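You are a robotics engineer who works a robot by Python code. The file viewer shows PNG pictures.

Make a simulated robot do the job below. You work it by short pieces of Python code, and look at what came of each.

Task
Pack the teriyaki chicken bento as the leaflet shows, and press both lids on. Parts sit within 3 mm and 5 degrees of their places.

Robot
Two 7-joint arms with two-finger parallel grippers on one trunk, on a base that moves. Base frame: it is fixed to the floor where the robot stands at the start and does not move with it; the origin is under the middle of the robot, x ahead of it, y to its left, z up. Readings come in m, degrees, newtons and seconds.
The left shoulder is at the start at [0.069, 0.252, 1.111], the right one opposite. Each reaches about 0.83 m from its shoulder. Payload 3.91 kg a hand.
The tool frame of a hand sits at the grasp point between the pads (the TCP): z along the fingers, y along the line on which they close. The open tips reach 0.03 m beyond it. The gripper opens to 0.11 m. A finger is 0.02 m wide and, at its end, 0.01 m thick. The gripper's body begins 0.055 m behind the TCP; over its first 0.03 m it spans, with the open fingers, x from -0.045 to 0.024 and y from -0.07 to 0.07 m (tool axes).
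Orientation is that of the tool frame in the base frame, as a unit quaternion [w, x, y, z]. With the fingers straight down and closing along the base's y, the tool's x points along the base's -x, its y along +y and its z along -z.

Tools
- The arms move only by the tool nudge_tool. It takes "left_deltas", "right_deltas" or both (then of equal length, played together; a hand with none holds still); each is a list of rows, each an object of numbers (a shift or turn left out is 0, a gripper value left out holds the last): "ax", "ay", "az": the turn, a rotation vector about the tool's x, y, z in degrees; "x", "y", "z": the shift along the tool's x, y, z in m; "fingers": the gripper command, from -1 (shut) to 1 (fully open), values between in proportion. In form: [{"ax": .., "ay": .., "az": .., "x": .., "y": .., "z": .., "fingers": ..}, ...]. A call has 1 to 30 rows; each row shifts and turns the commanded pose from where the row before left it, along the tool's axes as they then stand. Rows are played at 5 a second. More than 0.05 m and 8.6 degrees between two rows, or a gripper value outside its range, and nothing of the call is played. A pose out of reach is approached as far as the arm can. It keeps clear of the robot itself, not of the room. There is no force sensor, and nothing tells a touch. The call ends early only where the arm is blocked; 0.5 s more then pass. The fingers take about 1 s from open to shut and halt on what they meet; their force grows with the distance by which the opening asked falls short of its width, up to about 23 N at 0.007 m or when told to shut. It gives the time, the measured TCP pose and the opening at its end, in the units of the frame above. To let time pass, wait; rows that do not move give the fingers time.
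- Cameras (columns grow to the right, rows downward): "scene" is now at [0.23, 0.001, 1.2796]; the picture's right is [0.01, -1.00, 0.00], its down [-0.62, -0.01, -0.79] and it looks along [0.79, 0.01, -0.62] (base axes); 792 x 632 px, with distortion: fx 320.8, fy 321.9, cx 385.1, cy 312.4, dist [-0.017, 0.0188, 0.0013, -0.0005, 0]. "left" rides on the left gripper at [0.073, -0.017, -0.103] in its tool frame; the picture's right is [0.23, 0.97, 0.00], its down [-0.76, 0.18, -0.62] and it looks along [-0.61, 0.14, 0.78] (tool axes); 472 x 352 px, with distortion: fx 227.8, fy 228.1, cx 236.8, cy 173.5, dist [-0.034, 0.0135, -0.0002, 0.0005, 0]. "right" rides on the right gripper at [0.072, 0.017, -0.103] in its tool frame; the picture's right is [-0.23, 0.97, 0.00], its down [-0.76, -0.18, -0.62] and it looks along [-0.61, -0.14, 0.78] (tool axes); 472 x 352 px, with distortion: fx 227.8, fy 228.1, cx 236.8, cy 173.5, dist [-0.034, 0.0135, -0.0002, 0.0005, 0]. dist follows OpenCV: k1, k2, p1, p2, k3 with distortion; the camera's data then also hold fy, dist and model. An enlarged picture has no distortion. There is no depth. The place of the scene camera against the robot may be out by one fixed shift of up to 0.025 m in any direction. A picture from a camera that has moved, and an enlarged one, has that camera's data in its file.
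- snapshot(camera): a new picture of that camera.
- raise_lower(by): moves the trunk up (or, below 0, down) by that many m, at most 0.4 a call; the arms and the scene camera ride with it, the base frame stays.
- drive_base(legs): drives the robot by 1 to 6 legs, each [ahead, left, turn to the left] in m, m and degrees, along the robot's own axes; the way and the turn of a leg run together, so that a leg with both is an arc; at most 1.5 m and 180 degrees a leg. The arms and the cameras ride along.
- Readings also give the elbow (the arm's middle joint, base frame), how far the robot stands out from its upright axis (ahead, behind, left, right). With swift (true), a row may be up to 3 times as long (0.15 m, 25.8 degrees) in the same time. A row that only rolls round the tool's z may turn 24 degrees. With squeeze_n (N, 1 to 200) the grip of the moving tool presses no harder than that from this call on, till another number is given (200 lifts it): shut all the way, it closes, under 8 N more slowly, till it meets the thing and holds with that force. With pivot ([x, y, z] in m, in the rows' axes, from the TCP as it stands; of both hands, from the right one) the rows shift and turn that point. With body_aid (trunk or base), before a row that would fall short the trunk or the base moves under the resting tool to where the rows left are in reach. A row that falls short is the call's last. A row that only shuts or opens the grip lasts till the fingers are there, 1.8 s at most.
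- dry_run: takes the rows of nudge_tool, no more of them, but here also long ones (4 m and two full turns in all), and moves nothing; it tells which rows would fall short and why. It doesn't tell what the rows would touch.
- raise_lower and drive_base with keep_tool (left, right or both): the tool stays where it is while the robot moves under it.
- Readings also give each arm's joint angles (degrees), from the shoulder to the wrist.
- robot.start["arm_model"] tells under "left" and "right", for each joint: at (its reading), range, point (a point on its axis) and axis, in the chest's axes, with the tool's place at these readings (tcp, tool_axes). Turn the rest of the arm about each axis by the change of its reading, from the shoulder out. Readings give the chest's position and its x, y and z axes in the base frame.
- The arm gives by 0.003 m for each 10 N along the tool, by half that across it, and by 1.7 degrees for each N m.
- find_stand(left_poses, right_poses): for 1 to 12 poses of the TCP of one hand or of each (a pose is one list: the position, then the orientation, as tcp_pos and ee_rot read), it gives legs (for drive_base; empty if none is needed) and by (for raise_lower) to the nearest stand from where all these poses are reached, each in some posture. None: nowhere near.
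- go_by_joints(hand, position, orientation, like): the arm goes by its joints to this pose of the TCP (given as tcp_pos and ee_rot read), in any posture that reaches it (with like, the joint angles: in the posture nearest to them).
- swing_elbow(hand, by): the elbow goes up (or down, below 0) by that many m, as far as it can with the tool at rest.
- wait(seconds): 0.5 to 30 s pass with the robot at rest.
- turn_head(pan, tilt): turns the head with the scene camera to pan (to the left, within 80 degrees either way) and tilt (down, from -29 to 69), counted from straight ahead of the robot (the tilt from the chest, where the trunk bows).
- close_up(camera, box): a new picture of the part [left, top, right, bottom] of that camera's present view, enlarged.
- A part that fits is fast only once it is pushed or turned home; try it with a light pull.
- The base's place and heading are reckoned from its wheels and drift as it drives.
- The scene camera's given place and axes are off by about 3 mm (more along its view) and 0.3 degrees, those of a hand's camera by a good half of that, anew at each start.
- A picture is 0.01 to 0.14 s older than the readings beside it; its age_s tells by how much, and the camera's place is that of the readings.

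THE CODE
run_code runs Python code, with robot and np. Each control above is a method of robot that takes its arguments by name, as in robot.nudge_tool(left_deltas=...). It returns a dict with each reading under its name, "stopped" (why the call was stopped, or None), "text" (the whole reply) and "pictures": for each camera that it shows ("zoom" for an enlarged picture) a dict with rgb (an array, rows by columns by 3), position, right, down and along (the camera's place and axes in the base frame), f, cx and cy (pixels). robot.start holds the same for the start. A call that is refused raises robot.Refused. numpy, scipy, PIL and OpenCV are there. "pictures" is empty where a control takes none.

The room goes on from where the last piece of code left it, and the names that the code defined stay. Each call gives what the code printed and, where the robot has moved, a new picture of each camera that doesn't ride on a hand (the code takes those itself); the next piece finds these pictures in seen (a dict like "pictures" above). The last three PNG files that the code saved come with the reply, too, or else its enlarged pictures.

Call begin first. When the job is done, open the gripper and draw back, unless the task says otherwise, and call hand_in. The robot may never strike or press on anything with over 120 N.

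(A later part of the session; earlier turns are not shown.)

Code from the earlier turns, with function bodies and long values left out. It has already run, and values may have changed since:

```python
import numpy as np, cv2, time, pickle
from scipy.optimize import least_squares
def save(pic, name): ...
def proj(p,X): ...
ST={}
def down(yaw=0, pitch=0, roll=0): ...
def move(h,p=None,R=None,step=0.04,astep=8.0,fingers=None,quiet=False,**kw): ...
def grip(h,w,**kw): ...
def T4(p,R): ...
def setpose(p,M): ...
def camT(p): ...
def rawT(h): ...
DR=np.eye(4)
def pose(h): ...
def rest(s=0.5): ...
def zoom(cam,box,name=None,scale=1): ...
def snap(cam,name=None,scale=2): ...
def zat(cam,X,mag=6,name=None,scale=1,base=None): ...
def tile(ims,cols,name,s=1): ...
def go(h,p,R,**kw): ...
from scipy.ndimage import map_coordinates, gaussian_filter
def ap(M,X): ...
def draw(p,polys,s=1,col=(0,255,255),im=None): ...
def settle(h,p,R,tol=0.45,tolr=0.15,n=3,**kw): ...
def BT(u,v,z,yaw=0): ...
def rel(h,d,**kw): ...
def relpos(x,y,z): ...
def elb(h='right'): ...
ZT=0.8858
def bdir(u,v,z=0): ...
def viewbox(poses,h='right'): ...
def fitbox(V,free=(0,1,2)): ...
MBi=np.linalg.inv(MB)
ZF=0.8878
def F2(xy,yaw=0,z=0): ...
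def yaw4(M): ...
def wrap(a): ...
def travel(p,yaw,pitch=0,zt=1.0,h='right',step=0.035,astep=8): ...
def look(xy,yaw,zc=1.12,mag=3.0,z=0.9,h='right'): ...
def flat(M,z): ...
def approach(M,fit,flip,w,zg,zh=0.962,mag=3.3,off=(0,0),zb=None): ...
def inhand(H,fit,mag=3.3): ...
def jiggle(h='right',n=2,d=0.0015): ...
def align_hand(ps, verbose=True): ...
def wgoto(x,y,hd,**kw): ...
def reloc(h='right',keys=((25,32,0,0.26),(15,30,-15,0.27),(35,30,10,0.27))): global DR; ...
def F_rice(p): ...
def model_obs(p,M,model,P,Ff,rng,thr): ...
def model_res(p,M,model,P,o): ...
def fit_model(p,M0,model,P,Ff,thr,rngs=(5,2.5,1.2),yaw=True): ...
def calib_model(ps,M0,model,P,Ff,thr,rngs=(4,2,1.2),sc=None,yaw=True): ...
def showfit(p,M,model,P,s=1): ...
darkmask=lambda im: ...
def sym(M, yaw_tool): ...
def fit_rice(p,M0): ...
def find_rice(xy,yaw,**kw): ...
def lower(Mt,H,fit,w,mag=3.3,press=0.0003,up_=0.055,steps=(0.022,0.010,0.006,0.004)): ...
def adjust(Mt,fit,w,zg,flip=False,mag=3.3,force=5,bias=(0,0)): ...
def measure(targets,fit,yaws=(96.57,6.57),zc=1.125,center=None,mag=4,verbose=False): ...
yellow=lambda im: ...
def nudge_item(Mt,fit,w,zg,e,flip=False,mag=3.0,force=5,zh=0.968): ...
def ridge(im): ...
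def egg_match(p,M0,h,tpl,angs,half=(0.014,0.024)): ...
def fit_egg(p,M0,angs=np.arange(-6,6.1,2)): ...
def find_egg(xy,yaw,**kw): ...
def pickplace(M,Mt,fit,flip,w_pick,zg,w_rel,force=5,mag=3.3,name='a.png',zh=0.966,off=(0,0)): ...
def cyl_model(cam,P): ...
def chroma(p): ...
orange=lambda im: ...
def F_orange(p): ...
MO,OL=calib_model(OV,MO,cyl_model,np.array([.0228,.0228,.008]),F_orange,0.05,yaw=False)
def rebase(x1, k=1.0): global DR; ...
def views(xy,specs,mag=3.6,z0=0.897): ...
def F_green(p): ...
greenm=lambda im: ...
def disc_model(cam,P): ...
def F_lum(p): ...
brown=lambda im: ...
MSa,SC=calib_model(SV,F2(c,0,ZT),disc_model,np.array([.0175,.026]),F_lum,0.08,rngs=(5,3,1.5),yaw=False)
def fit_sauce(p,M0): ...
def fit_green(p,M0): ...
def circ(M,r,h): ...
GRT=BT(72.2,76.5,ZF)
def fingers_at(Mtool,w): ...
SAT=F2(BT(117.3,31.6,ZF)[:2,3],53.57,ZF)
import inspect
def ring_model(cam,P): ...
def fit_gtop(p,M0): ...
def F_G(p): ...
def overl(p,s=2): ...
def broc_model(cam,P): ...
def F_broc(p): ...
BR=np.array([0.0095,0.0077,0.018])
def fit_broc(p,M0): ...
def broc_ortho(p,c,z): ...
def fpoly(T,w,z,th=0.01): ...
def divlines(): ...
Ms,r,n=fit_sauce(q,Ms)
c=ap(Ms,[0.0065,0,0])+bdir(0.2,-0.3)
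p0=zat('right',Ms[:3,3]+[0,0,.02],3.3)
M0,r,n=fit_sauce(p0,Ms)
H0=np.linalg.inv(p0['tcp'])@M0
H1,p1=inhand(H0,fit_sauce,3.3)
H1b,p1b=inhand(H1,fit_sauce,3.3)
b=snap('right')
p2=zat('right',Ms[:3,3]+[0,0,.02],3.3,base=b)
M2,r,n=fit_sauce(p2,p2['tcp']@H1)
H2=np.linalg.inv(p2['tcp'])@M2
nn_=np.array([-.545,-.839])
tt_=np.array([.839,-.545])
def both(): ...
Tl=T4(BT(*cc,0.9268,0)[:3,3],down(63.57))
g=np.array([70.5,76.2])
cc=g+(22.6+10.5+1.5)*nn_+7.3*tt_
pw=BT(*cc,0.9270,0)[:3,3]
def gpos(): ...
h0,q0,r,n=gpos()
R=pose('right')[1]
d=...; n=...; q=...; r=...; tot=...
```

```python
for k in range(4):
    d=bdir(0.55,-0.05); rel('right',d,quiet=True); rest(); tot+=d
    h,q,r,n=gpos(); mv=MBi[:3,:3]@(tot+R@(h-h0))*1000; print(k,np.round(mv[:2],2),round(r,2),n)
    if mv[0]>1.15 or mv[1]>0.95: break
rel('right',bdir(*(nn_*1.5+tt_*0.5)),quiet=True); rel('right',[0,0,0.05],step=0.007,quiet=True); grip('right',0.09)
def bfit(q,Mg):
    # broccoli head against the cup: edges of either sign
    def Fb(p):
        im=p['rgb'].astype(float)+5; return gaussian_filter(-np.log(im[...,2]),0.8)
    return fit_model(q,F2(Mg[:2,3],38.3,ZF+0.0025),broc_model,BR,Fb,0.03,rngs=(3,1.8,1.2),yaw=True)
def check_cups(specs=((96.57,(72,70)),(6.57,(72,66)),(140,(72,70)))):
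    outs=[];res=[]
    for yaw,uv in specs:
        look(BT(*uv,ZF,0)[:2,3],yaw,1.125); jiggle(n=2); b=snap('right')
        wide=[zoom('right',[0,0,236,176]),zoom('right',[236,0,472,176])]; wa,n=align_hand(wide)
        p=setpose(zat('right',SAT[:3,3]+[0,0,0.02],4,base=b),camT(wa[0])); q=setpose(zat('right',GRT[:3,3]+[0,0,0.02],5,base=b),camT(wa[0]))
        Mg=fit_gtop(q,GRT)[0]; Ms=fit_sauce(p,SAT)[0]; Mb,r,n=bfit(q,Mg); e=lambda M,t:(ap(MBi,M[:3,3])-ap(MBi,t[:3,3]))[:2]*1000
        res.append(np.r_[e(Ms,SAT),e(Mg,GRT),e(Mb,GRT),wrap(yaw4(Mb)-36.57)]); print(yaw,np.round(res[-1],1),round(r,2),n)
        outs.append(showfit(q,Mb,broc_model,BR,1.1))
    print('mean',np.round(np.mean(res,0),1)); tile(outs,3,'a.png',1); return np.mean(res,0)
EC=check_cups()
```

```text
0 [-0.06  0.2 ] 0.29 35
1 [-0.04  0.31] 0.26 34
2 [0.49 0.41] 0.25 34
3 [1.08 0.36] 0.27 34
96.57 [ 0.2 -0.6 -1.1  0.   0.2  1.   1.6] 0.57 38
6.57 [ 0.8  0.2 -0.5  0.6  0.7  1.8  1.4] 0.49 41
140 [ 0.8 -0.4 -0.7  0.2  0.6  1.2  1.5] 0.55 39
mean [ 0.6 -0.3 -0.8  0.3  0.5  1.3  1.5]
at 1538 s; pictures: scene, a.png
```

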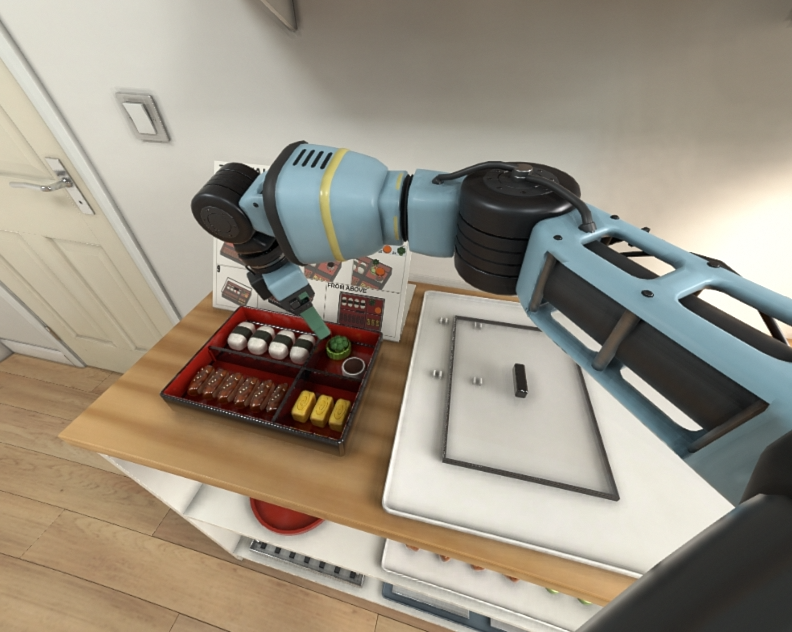

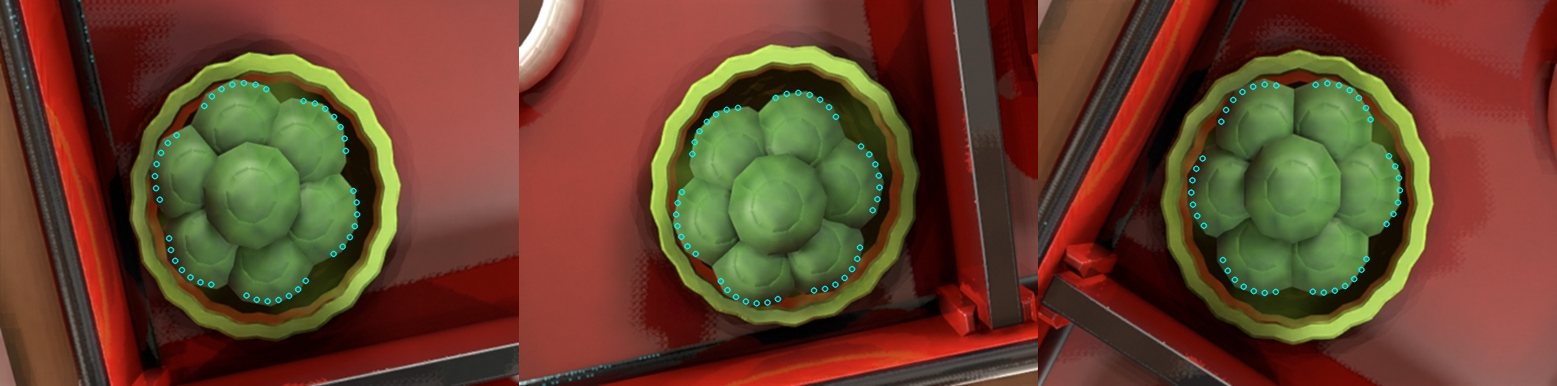

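```python
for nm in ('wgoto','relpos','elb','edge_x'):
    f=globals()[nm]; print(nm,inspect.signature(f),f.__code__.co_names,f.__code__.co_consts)
def wbase():
    bx,by,bh=ST['robot x, y, heading']; p=ap(DR,[bx,by,0]); return p[0],p[1],bh+yaw4(DR)
print(wbase(),ST['robot x, y, heading'])
print(relpos(0.42,-0.3,1.03))
travel(relpos(0.42,-0.3,1.03),20,zt=1.02); elb(); print(pose('left')[0])
```

```text
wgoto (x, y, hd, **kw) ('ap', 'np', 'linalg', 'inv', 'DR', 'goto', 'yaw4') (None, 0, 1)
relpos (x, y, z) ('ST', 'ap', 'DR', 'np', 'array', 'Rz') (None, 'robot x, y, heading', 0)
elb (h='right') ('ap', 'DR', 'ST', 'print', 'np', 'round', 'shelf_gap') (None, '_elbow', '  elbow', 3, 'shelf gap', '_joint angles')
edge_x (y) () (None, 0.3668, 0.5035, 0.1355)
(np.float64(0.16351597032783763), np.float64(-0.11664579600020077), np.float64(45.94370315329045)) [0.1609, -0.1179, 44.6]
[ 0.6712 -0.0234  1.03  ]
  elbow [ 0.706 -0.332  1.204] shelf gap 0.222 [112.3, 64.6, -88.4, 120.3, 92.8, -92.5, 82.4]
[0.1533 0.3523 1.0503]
at 1542 s; pictures: scene
```

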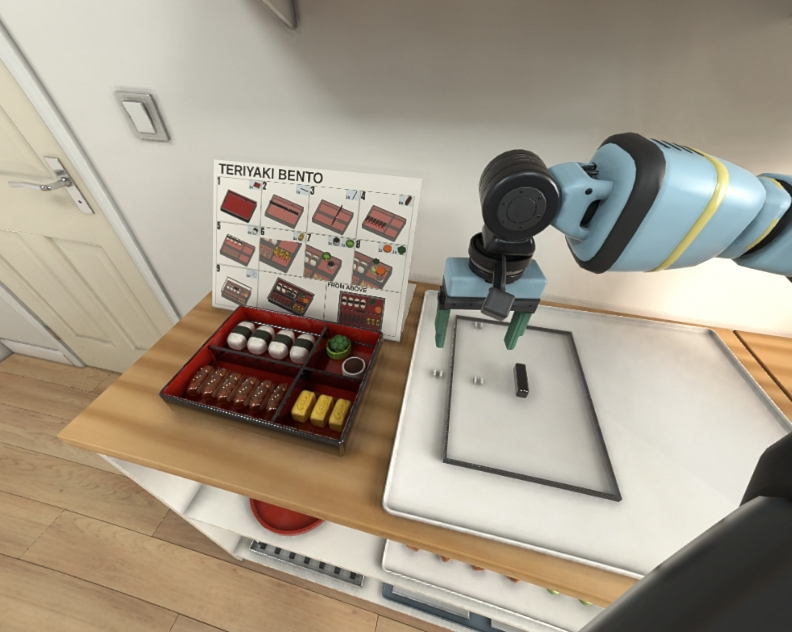

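```python
wgoto(0.12,-0.115,46); wgoto(0.09,0.12,20); wgoto(0.133,0.12,20); print(wbase())
print(pose('right')[0],pose('left')[0]); elb()
```

```text
base [0.1173, -0.1134, 44.8] None
base [0.0964, 0.1212, 19.0] None
base [0.1355, 0.1195, 18.7] None
(np.float64(0.13255595003537562), np.float64(0.12009329486459568), np.float64(20.043703153290444))
[ 0.6234 -0.0221  1.0297] [0.3234 0.5421 1.0501]
  elbow [ 0.522 -0.314  1.206] shelf gap 0.299 [112.3, 64.3, -88.5, 120.3, 92.5, -92.6, 82.5]
at 1549 s; pictures: scene
```

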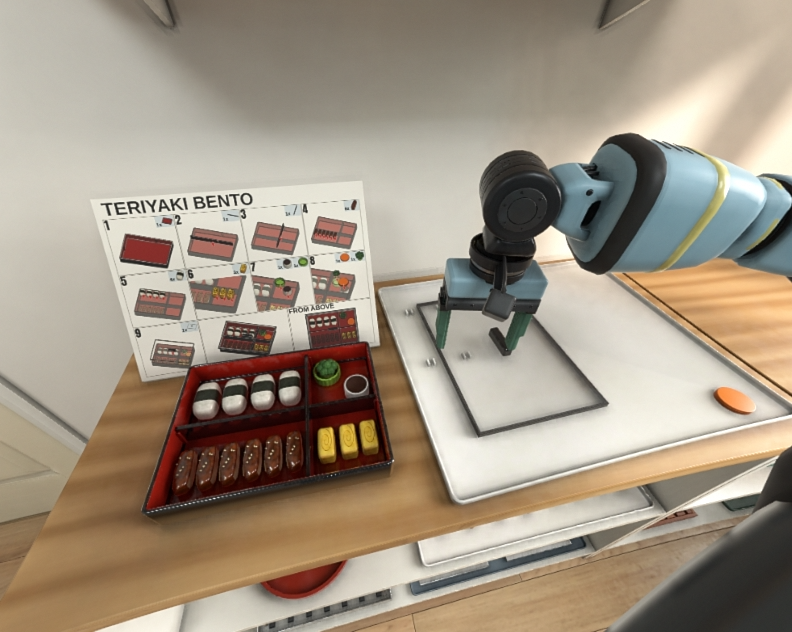

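```python
travel([0.60,0.15,1.06],25,zt=1.04)
reloc(keys=((25,32,0,0.28),(15,30,-15,0.29),(30,32,10,0.30)))
go('right',(0.60,0.2,1.04),down(25))
VB=viewbox([(70,20,1.04,10),(80,10,1.04,60),(20,0,1.05,90),(-30,10,1.05,10),(-30,-20,1.05,-40)])
x1=fitbox(VB); elb()
```

```text
(25, 32, 0, 0.28) 102 0.04 [-0.5  2.8  0.4] [ 0.1  -0.02  0.21] elbow gap 0.21
(15, 30, -15, 0.29) 104 0.05 [-0.7  3.   0.3] [ 0.02 -0.03  0.22] elbow gap 0.2
(30, 32, 10, 0.3) 111 0.04 [-0.5  3.5 -0. ] [ 0.01 -0.03  0.2 ] elbow gap 0.22
mean [-0.55  3.08  0.22] [ 0.041 -0.028  0.21 ] DR [ 0.0004 -0.0019  0.      0.      0.      0.0271]
right at [0.5996 0.1999 1.0401] err mm [-0.4 -0.1  0.1] deg [-0.11  0.07 -0.21] open 0.0897
box [0.5864 0.2712 6.8002 0.1454 0.1052 0.927  0.1423 0.1018 0.8876 0.888 ] 1114 0.43 shift uv [-1.42 -0.75] 0.23
  elbow [ 0.583 -0.008  1.225] shelf gap 0.225 [114.0, 9.9, -88.2, 88.6, 93.9, -92.5, 132.7]
at 1568 s; pictures: scene, c.png
```

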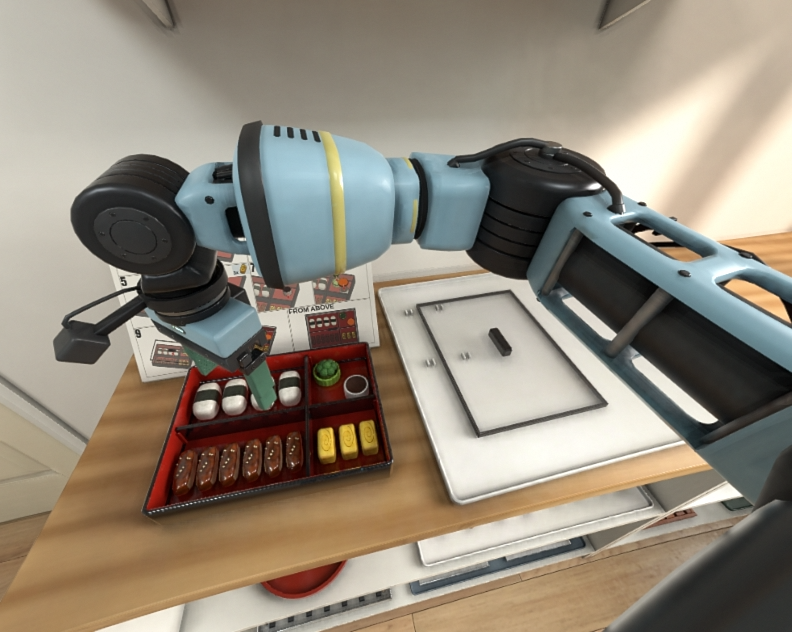

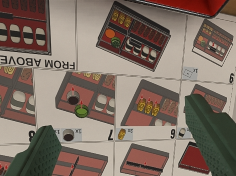

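```python
rebase(x1,1.0)
travel([0.60,0.0,1.03],10,zt=1.03)
grip('right',0.065)
xy=MO[:2,3]
V=views(xy,[(-10,0.0,0.985),(30,0.0,0.965),(-50,0.0,0.965),(-90,0.0,0.965)],mag=3.0,z0=0.89); elb()
MO2,OL2=calib_model(V,MO,cyl_model,OL,F_orange,0.05,rngs=(5,2.5,1.2),yaw=False); print(MO2[:3,3],MO[:3,3],OL2)
z=zat('scene',MO2[:3,3],12)
tile([showfit(p,MO2,cyl_model,OL2) for p in V]+[cv2.resize(z['rgb'],(441,352))],3,'a.png',1)
```

```text
elbow [ 0.269 -0.435  1.192] shelf gap 0.525 [109.7, 114.7, -96.6, 95.8, 89.4, -82.9, 91.4]
calib [0.0227 0.0231 0.0083] view shifts [-0.2  0.2 -0.1 -0.2 -0.2  0.   0.1  0.1 -0.2  0.6 -0.1  0.1] res 0.2 [34, 31, 33, 34]
[ 0.5706 -0.4586  0.8858] [ 0.5734 -0.4578  0.8858] [0.0227 0.0231 0.0083]
at 1592 s; pictures: scene, a.png
```

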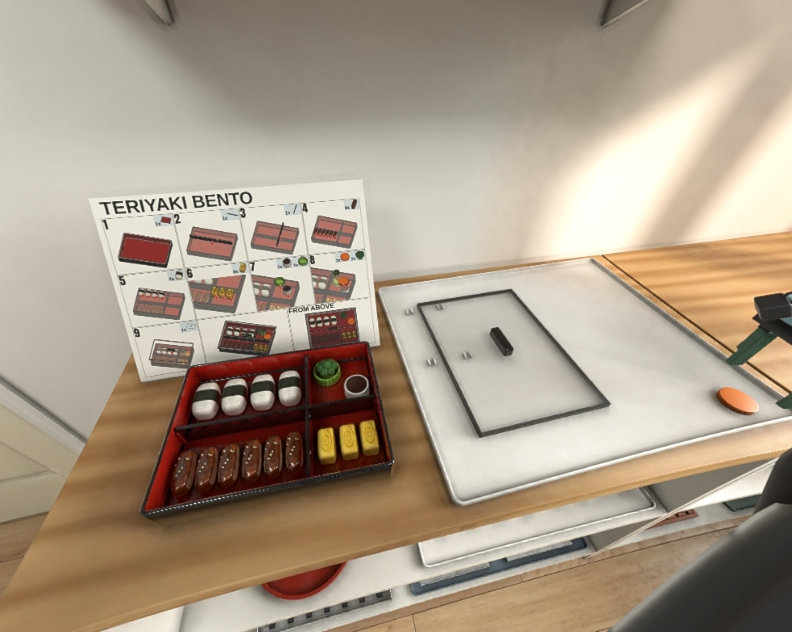

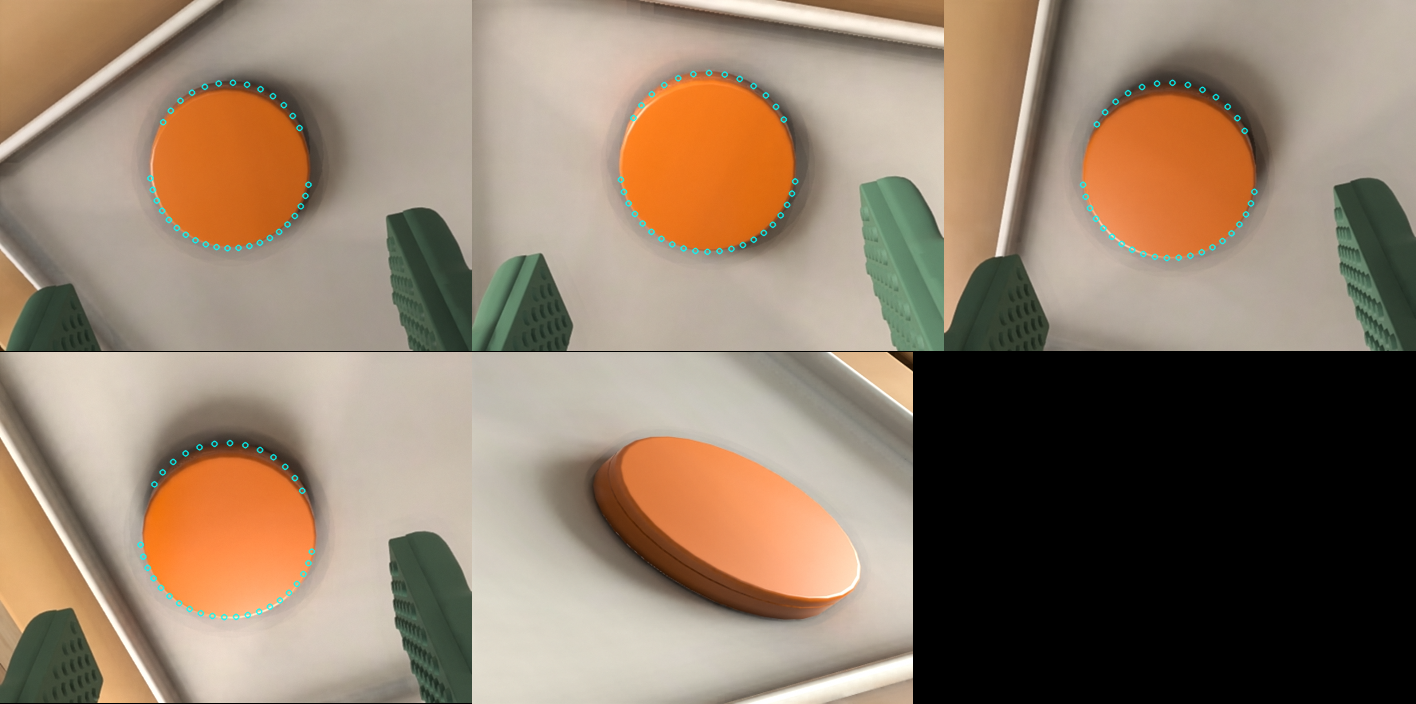

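```python
OL=np.array([0.0229,0.0231,0.008])
def fit_or(p,M0): return fit_model(p,M0,cyl_model,OL,F_orange,0.05,rngs=(4,2,1.2),yaw=False)
M,p0=approach(F2(MO2[:2,3],-10,ZT),fit_or,True,0.057,ZT+0.034,zh=0.955,mag=3.2,off=(0.0065,0))
settle('right',pose('right')[0],down(-10),tolr=0.15,n=2); jiggle(n=2)
z0=pose('right')[0][2]; print('tips above tray',(z0-0.03-ZT)*1000)
bx=[160,45,320,164]; q0=zoom('right',bx); M,r,n=fit_or(q0,M); H0=np.linalg.inv(q0['tcp'])@M; log=[]
def fit_z(q,H0):
    # height change of the hand against the lid, lid assumed to stay on the tool's z line
    M=q['tcp']@H0; o=model_obs(q,M,cyl_model,OL,F_orange,3,0.05); dz=0
    for rng in (3,1.2):
        Mi=T4([0,0,dz],np.eye(3))@M; o=model_obs(q,Mi,cyl_model,OL,F_orange,rng,0.05)
        dz=least_squares(lambda y:model_res(q,T4([0,0,y[0]],np.eye(3))@M,cyl_model,OL,o),[dz],loss='soft_l1',f_scale=.25,x_scale=[.001]).x[0]
    return dz*1000
for k in range(1,9):
    rel('right',[0,0,-0.0007],quiet=True); rest(); q=zoom('right',bx); dz=fit_z(q,H0); print(round((z0-0.03-ZT)*1000-0.7*k,1),'cmd',round(0.7*k,1),'seen',round(dz,2))
    if 0.7*k-dz>1.0: break
kk=k; save(showfit(q0,M,cyl_model,OL,2),'a.png')
```

```text
hover [ 0.5709 -0.4588] -10.0 0.1 33
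 low [ 6.7 -0.2 34. ] -179.9 0.16 34 [108.5, 112.5, -103.6, 93.3, 89.8, -74.7, 10.8]
  settled right [ 0.5765 -0.46    0.9198] [0. 0. 0.] [-0.02 -0.04  0.07] open 0.0569
tips above tray 4.12848555881562
3.4 cmd 0.7 seen -0.6
at 1605 s; pictures: scene, a.png
```

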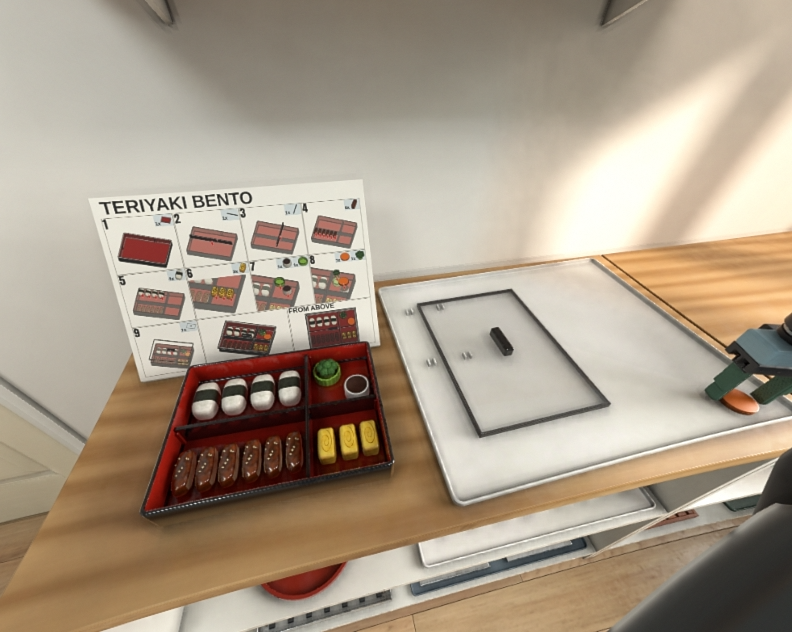

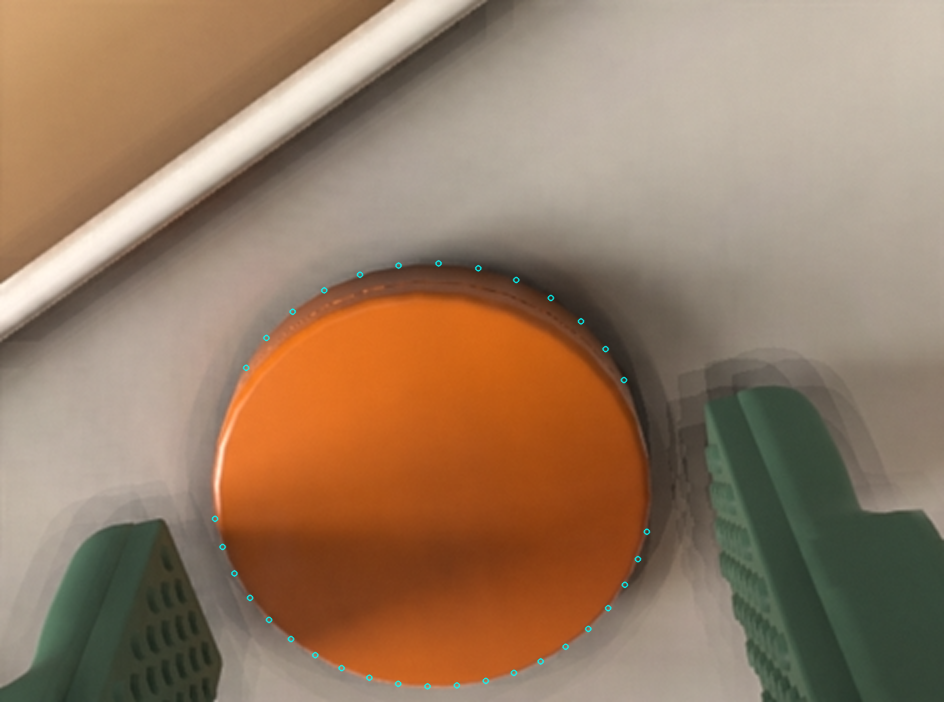

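```python
b0=fit_z(q0,H0); print('baseline',b0)
for k in range(2,9):
    rel('right',[0,0,-0.0007],quiet=True); rest(); q=zoom('right',bx); dz=fit_z(q,H0)-b0; print(round((z0-0.03-ZT)*1000-0.7*k,1),'cmd',round(0.7*k,1),'seen',round(dz,2))
    if 0.7*k-dz>1.0: break
kk=k; save(q['rgb'],'a.png')
```

```text
baseline -0.10421933900048046
2.7 cmd 1.4 seen 0.57
2.0 cmd 2.1 seen 0.51
at 1607 s; pictures: scene, a.png
```

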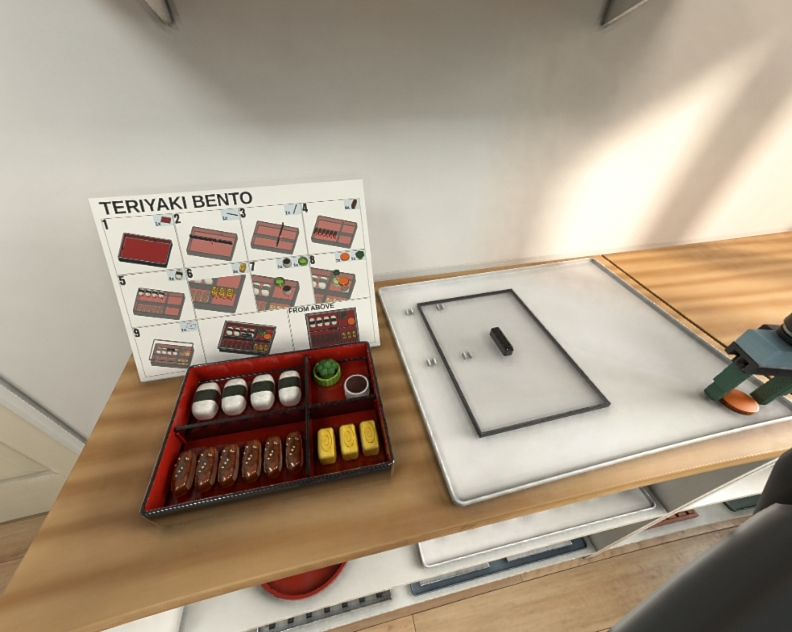

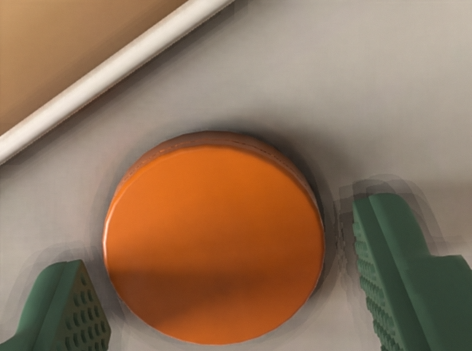

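```python
cur=2.1
def fit_xyz(q,H0):
    M=q['tcp']@H0; y=np.zeros(3)
    for rng in (3,1.2):
        o=model_obs(q,M@T4(y,np.eye(3)),cyl_model,OL,F_orange,rng,0.05)
        y=least_squares(lambda y:model_res(q,M@T4(y,np.eye(3)),cyl_model,OL,o),y,loss='soft_l1',f_scale=.25,x_scale=[.001]*3).x
    return y*1000
y0=fit_xyz(q0,H0)
for tgt in (2.8,3.5,4.2,4.9,3.5,2.1,0.7,-0.7,-2.1,-3.5):
    rel('right',[0,0,-(tgt-cur)/1000],quiet=True); cur=tgt; raw=[ST['right_tcp_pos'][2] if 'right_tcp_pos' in ST else rawT('right')[2,3]]; rest(); q=zoom('right',bx)
    print('cmd',tgt,'seen z-only',round(fit_z(q,H0)-b0,2),'xyz',np.round(fit_xyz(q,H0)-y0,2),'raw',round((z0-rawT('right')[2,3])*1000,1),'est',round((z0-pose('right')[0][2])*1000,1))
```

```text
cmd 2.8 seen z-only 1.42 xyz [-1.11 -0.17  3.16] raw 2.7 est 2.8
cmd 3.5 seen z-only 1.95 xyz [-1.2   0.8   4.12] raw 4.8 est 3.6
cmd 4.2 seen z-only 2.05 xyz [-1.23  0.77  4.21] raw 4.8 est 4.3
cmd 4.9 seen z-only 2.85 xyz [-1.18  0.83  5.08] raw 4.2 est 5.0
cmd 3.5 seen z-only 2.56 xyz [-0.63  0.05  3.54] raw 3.4 est 3.6
cmd 2.1 seen z-only 1.57 xyz [-0.62  0.02  2.53] raw 1.8 est 2.2
cmd 0.7 seen z-only 0.71 xyz [-0.58  0.08  1.61] raw 1.1 est 0.8
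cmd -0.7 seen z-only -1.26 xyz [-0.52  0.14 -0.42] raw -0.4 est -0.6
cmd -2.1 seen z-only -3.09 xyz [-0.68  0.14 -2.01] raw -2.6 est -2.1
cmd -3.5 seen z-only -4.02 xyz [-0.62  0.17 -3.02] raw -3.7 est -3.5
at 1616 s; pictures: scene, 3668_zoom.png, 3671_zoom.png, 3674_zoom.png
```

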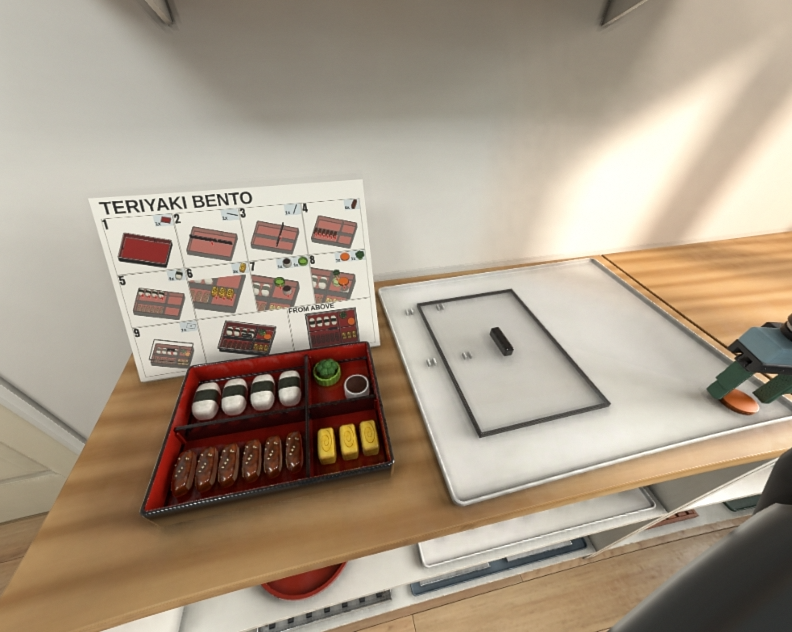

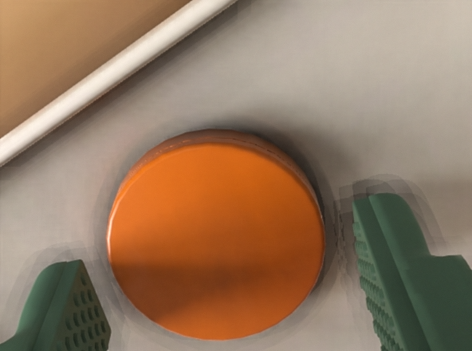

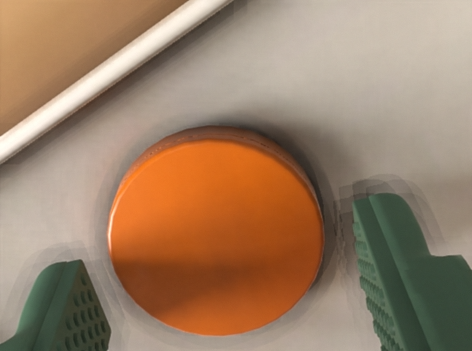

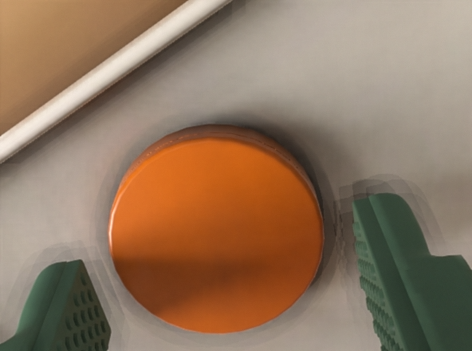

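```python
q=zoom('right',bx); M,r,n=fit_or(q,M); c=ap(M,[0.0065,0,0])
move('right',[c[0],c[1],ZT+0.0316],down(-10),step=0.002,quiet=True); rest()
q=zat('right',M[:3,3]+[0,0,0.005],3.2); M,r,n=fit_or(q,M); H=np.linalg.inv(q['tcp'])@M; print(np.round(H[:3,3]*1000,1),r)
grip('right',0.0,squeeze_n=7); rest(0.6); H,p1=inhand(H,fit_or,3.2); y1=fit_xyz(p1,H); print(y1)
rel('right',[0,0,0.01],step=0.003,quiet=True); rest(0.8); H,p2=inhand(H,fit_or,3.2); print(fit_xyz(p2,H))
rel('right',[0,0,0.03],step=0.008,quiet=True); rest(0.5); H,p3=inhand(H,fit_or,3.2); print(fit_xyz(p3,H))
z=zat('scene',(p3['tcp']@H)[:3,3],9)
tile([showfit(p1,p1['tcp']@H,cyl_model,OL),showfit(p3,p3['tcp']@H,cyl_model,OL),cv2.resize(z['rgb'],(441,352))],3,'a.png',1.1)
```

```text
[ 6.6 -0.  31.6] 0.1352140864179734
 held 0.0461 [ 6.6  0.5 31.6] -179.9 0.14 34
[ 0.0013 -0.0003 -0.0025]
 held 0.0461 [ 6.7  0.5 31.6] -179.9 0.13 34
[ 0.086  -0.0685 -0.1349]
 held 0.0461 [ 6.6  0.3 31.6] -179.9 0.17 34
[ 0.2446 -0.0789 -0.4891]
at 1623 s; pictures: scene, a.png
```

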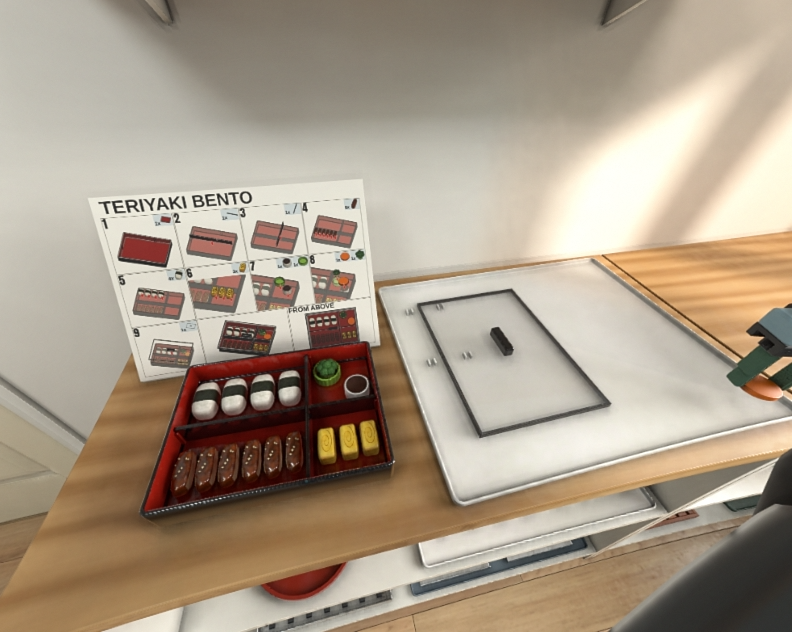

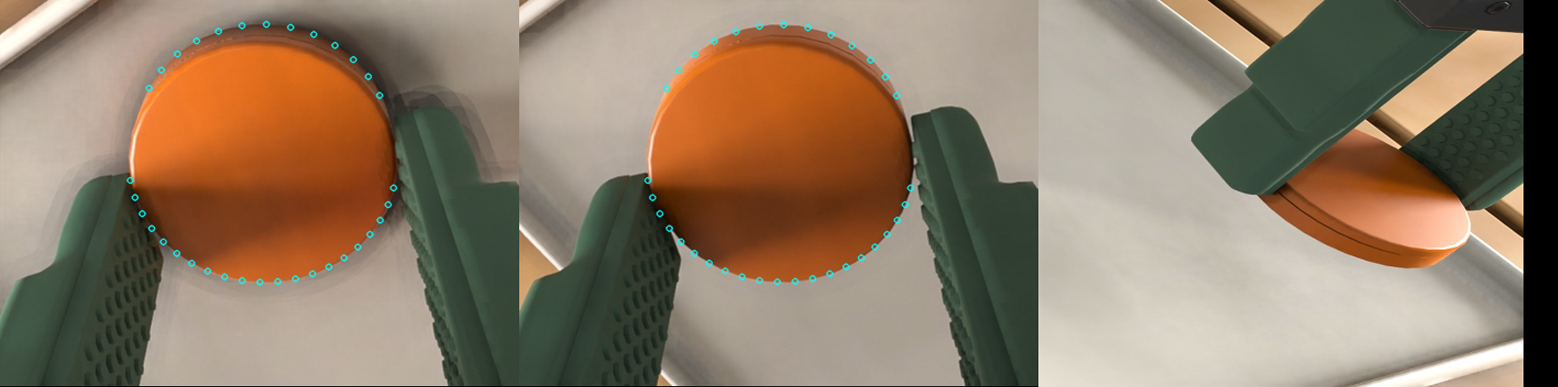

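```python
HO=H.copy(); ref_lid=zoom('right',[150,40,330,174])
YW=53.57; R=down(YW); ZC=ZF+0.0247
def lidpose(c,dz): return np.array([c[0],c[1],ZC+dz])-R@HO[:3,3]
xt=R[:,0]
p=lidpose(SAT[:3,3],0.03)-xt*0.028
travel([0.58,-0.1,1.0],10,zt=1.0,step=0.03); travel(p,YW,zt=1.0,step=0.03); settle('right',p,R,tolr=0.2,n=3); jiggle(n=2)
b=snap('right'); q=zat('right',SAT[:3,3]+[0,0,0.025],3,base=b); Ms,r,n=fit_sauce(q,SAT); print(np.round(ap(MBi,Ms[:3,3])*1000,1),r,n)
now=zoom('right',[150,40,330,174]); zs=zat('scene',SAT[:3,3]+[0,0,0.04],7)
tile([showfit(q,Ms,disc_model,SC),showfit(now,now['tcp']@HO,cyl_model,OL),cv2.resize(zs['rgb'],(441,352))],3,'a.png',1.1); elb()
```

```text
settled right [0.6532 0.1844 0.9742] [ 0.2 -0.3  0.1] [0.1  0.04 0.04] open 0.0461
[117.4  30.8 887.8] 0.08505702730744256 37
  elbow [ 0.595 -0.12   1.183] shelf gap 0.264 [107.4, 28.4, -91.9, 92.8, 87.8, -86.8, 31.1]
at 1634 s; pictures: scene, a.png
```

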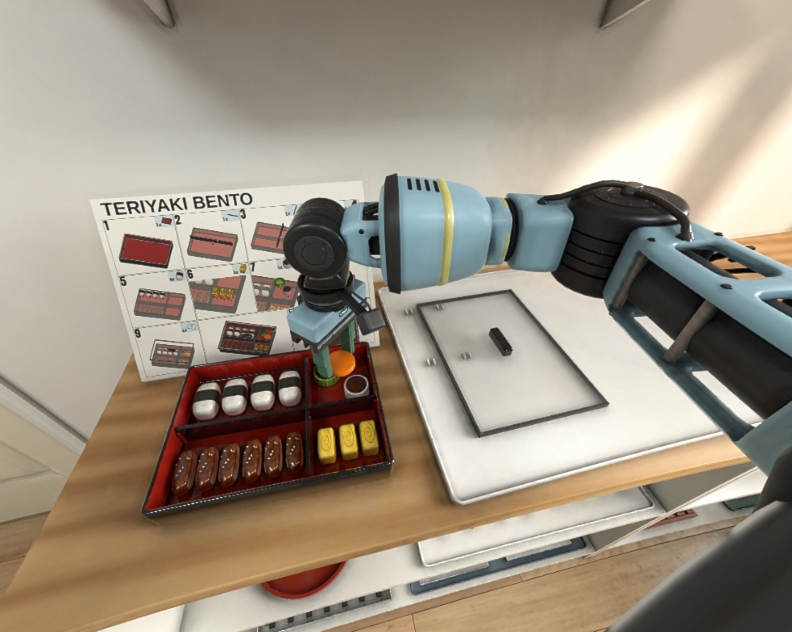

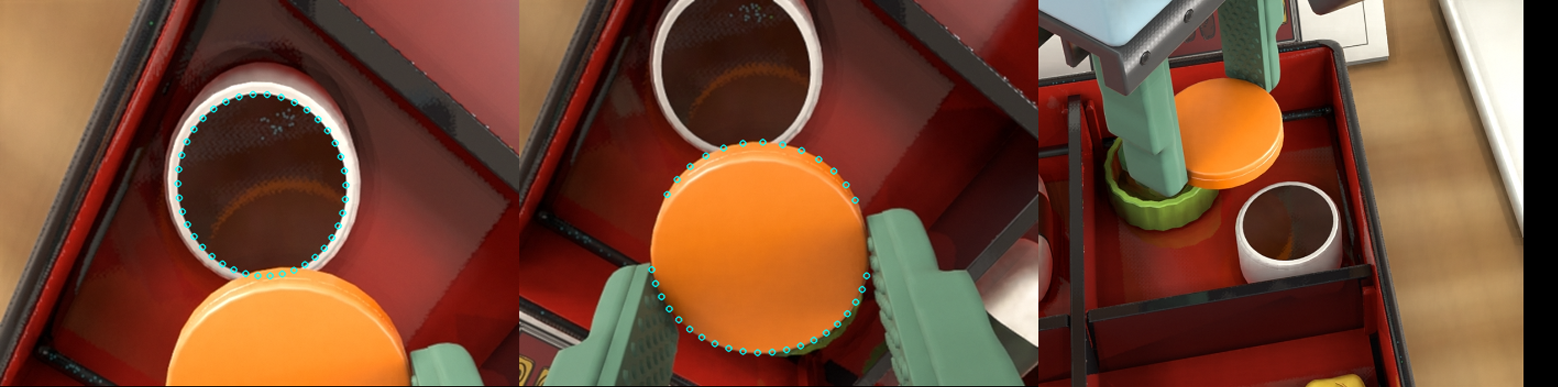

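```python
def cup_in_tool(M0):
    b=snap('right'); q=zoom('right',[165,35,315,147])
    Ml=q['tcp']@HO
    def mdl(cam,P):
        X,Tn,N=disc_model(cam,P); u=proj(q,ap(M0,X)); c=ap(np.linalg.inv(Ml),q['position'])
        Xl=ap(np.linalg.inv(Ml),ap(M0,X)); s=(0-c[2])/(Xl[:,2]-c[2]); hit=c+(Xl-c)*s[:,None]; k=np.hypot(hit[:,0],hit[:,1])>0.0245
        return X[k],Tn[k],N[k]
    nv=len(mdl(ap(np.linalg.inv(M0),q['position']),SC)[0])
    M,r,n=fit_model(q,M0,mdl,SC,F_lum,0.08,rngs=(1.8,1.0),yaw=False) if nv>=8 else (M0,9,nv)
    d=(np.linalg.inv(q['tcp'])@M)[:3,3]-HO[:3,3]
    print('cup-lid in tool',np.round(d[:2]*1000,2),'gap',round((Ml[2,3]-ZC)*1000,1),'r',round(r,2),n,'box',np.round(ap(MBi,M[:3,3])[:2]*1000,1)); return M,q,r,mdl
ims=[]
for dz in (0.028,0.018,0.013):
    move('right',lidpose(Ms[:3,3],dz),R,step=0.006,quiet=True); rest(); snap('right')
    M,q,r,mdl=cup_in_tool(Ms)
    if r<0.3: Ms=M
    ims.append(showfit(q,Ms,mdl,SC))
zs=zat('scene',SAT[:3,3]+[0,0,0.03],9)
tile(ims+[cv2.resize(zs['rgb'],(441,352))],2,'a.png',1.4)
```

```text
cup-lid in tool [-0.7  -0.06] gap 27.9 r 0.01 8 box [116.9  31.7]
cup-lid in tool [-0.18 -0.15] gap 18.0 r 9 0 box [116.9  31.7]
cup-lid in tool [-0.14 -0.07] gap 13.1 r 9 0 box [116.9  31.7]
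at 1638 s; pictures: scene, a.png
```

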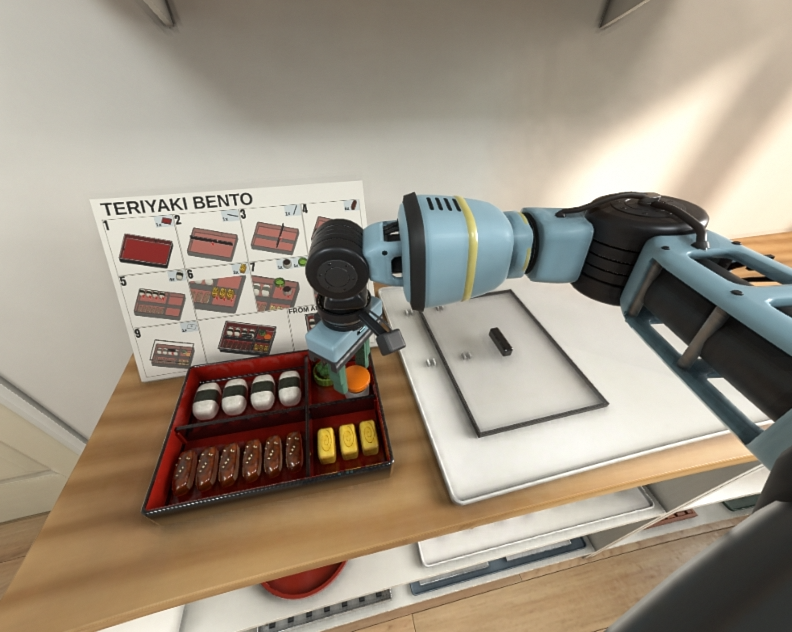

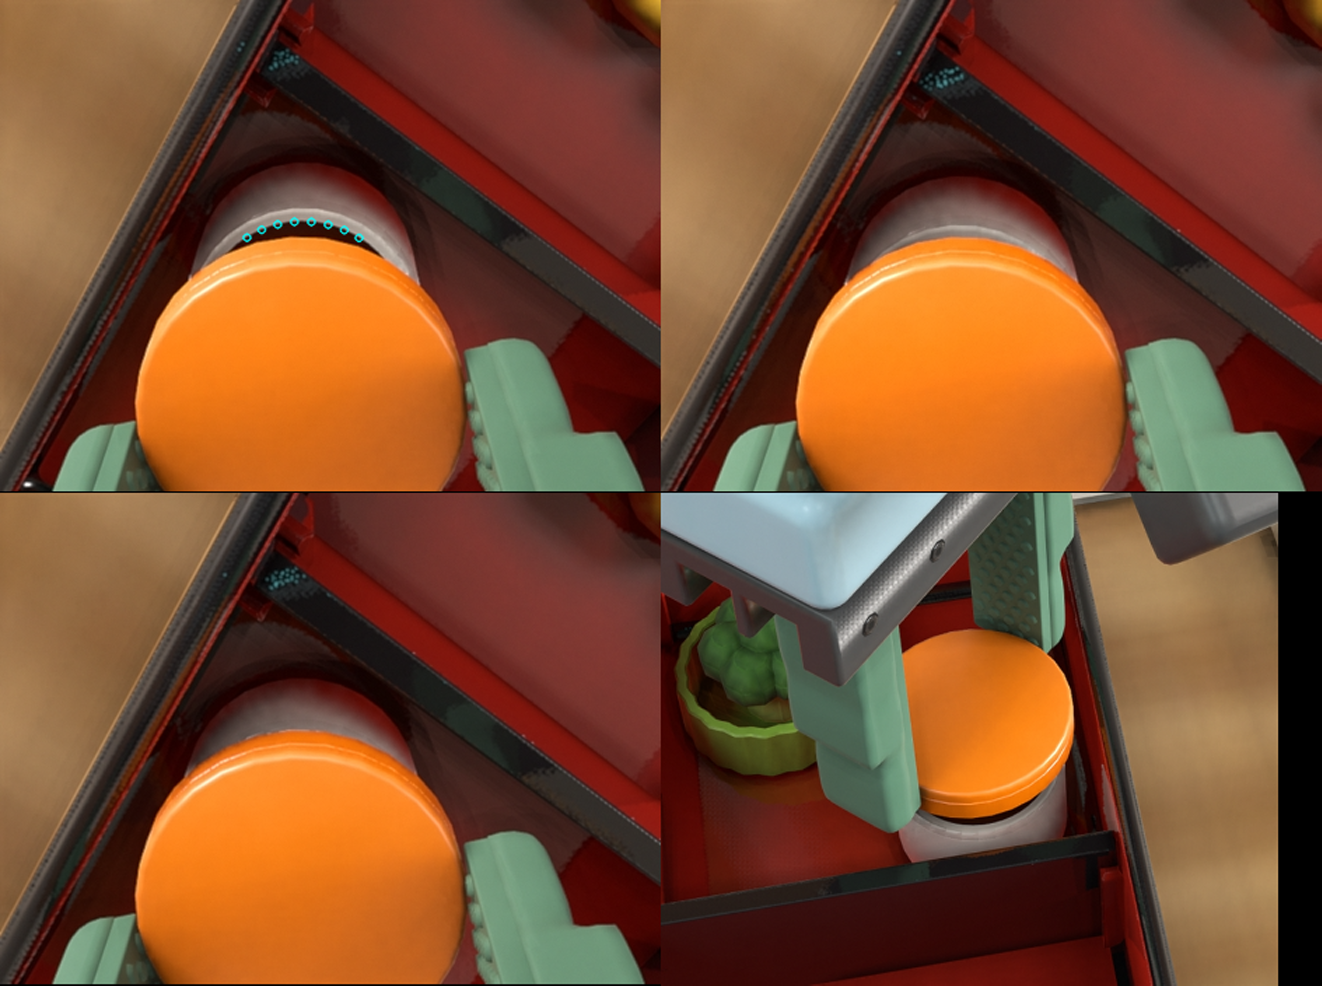

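```python
def redge(q):  # picture for comparing
    return q['rgb']
hs=[];ss=[];labels=[]
def shot(lab):
    rest(); snap('right'); q=zoom('right',[165,45,325,164]); z=zat('scene',SAT[:3,3]+[0,0,0.028],11); hs.append(q); ss.append(z); labels.append(lab)
    print(lab,'raw gap',round(((DR@rawT('right')@HO)[2,3]-ZC)*1000,1),'open',ST['right_opening'])
for dz in (0.007,0.002):
    move('right',lidpose(Ms[:3,3],dz),pose('right')[1],step=0.003,quiet=True); snap('right')
shot(2)
for dz in (-1,-3.5):
    rel('right',[0,0,(dz-labels[-1])/1000],step=0.001,quiet=True); shot(dz)
tile([showfit(q,q['tcp']@HO,cyl_model,OL) for q in hs]+[cv2.resize(z['rgb'],(441,352)) for z in ss],3,'a.png',1.1)
```

```text
2 raw gap 1.3 open 0.0461
-1 raw gap 0.0 open 0.0461
-3.5 raw gap -4.3 open 0.0461
at 1644 s; pictures: scene, a.png
```

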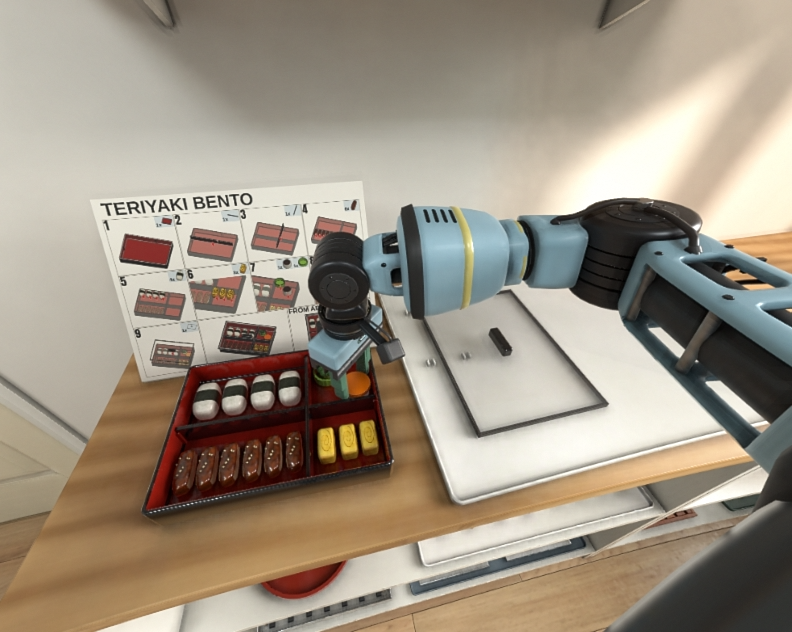

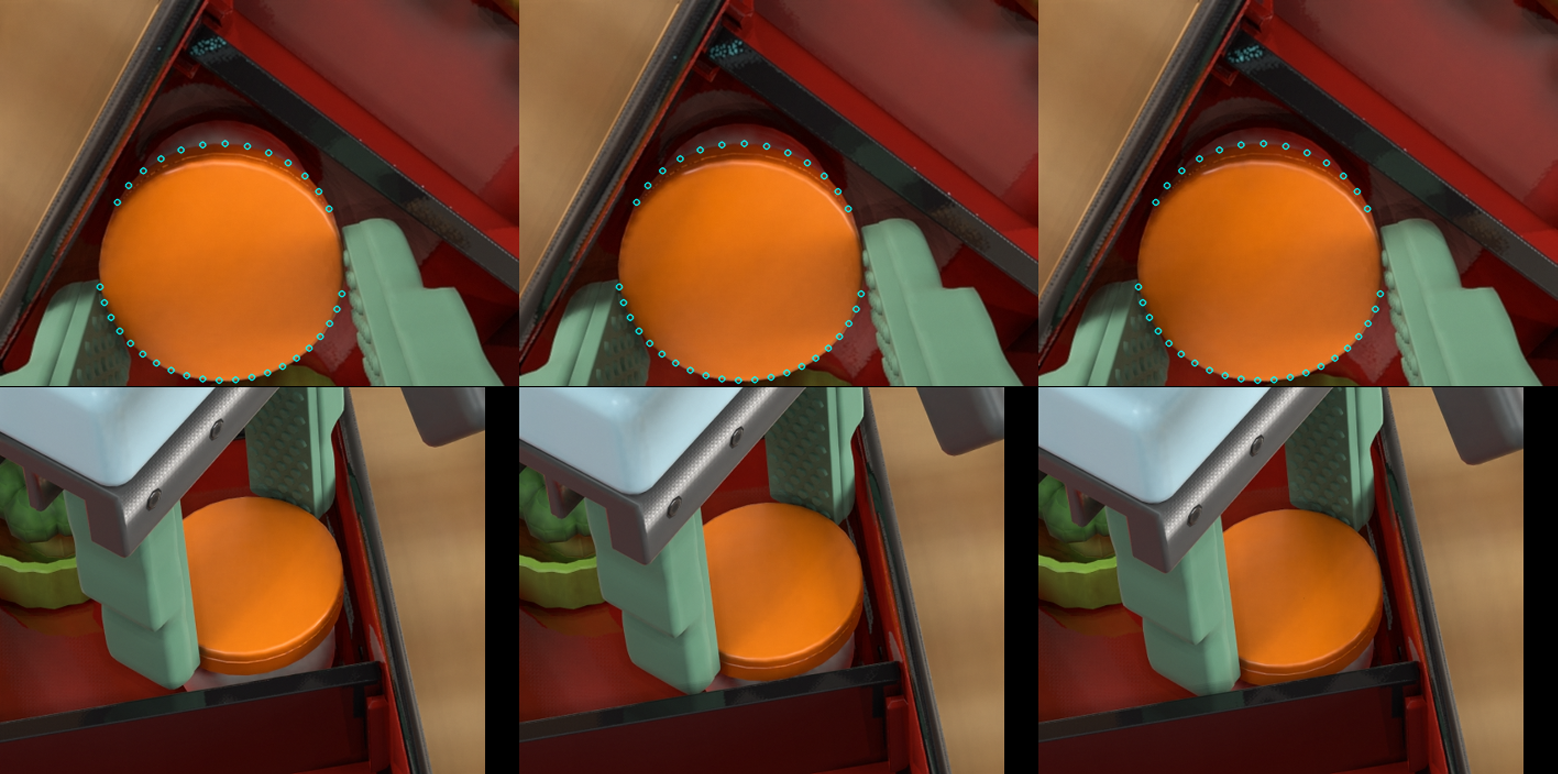

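```python
def lid_cen(z):
    im=z['rgb'].astype(float); m=((im[...,0]>150)&(im[...,1]>0.38*im[...,0])&(im[...,1]<0.68*im[...,0])&(im[...,2]<0.36*im[...,0])).astype(np.uint8)
    n,lab,st,ce=cv2.connectedComponentsWithStats(m); k=1+np.argmax(st[1:,4]); mk=lab==k
    x0=int(ce[k][0]); cols=range(x0-30,x0+10); top=np.mean([np.argmax(mk[:,c]) for c in cols]); return top
def dz_scene(z,z0):
    X=SAT[:3,3]+[0,0,0.027]; k=(proj(z,X-[0,0,.001])-proj(z,X))[1]; return (lid_cen(z)-lid_cen(z0))/k
print([round(dz_scene(z,ss[0]),2) for z in ss])
for dz in (-4.5,-5.5,-6.5,-7.5):
    rel('right',[0,0,(dz-labels[-1])/1000],step=0.001,quiet=True); shot(dz); d=dz_scene(ss[-1],ss[0]); print('   lid at',round(2-d,2))
    if (2-d)-dz>1.6: break
tile([showfit(q,q['tcp']@HO,cyl_model,OL) for q in hs[-3:]]+[cv2.resize(z['rgb'],(441,352)) for z in ss[-3:]],3,'a.png',1.1)
```

```text
[np.float64(0.0), np.float64(2.46), np.float64(5.25)]
-4.5 raw gap -4.3 open 0.0461
   lid at -4.06
-5.5 raw gap -4.5 open 0.0461
   lid at -4.42
-6.5 raw gap -4.7 open 0.046
   lid at -4.48
at 1646 s; pictures: scene, a.png
```

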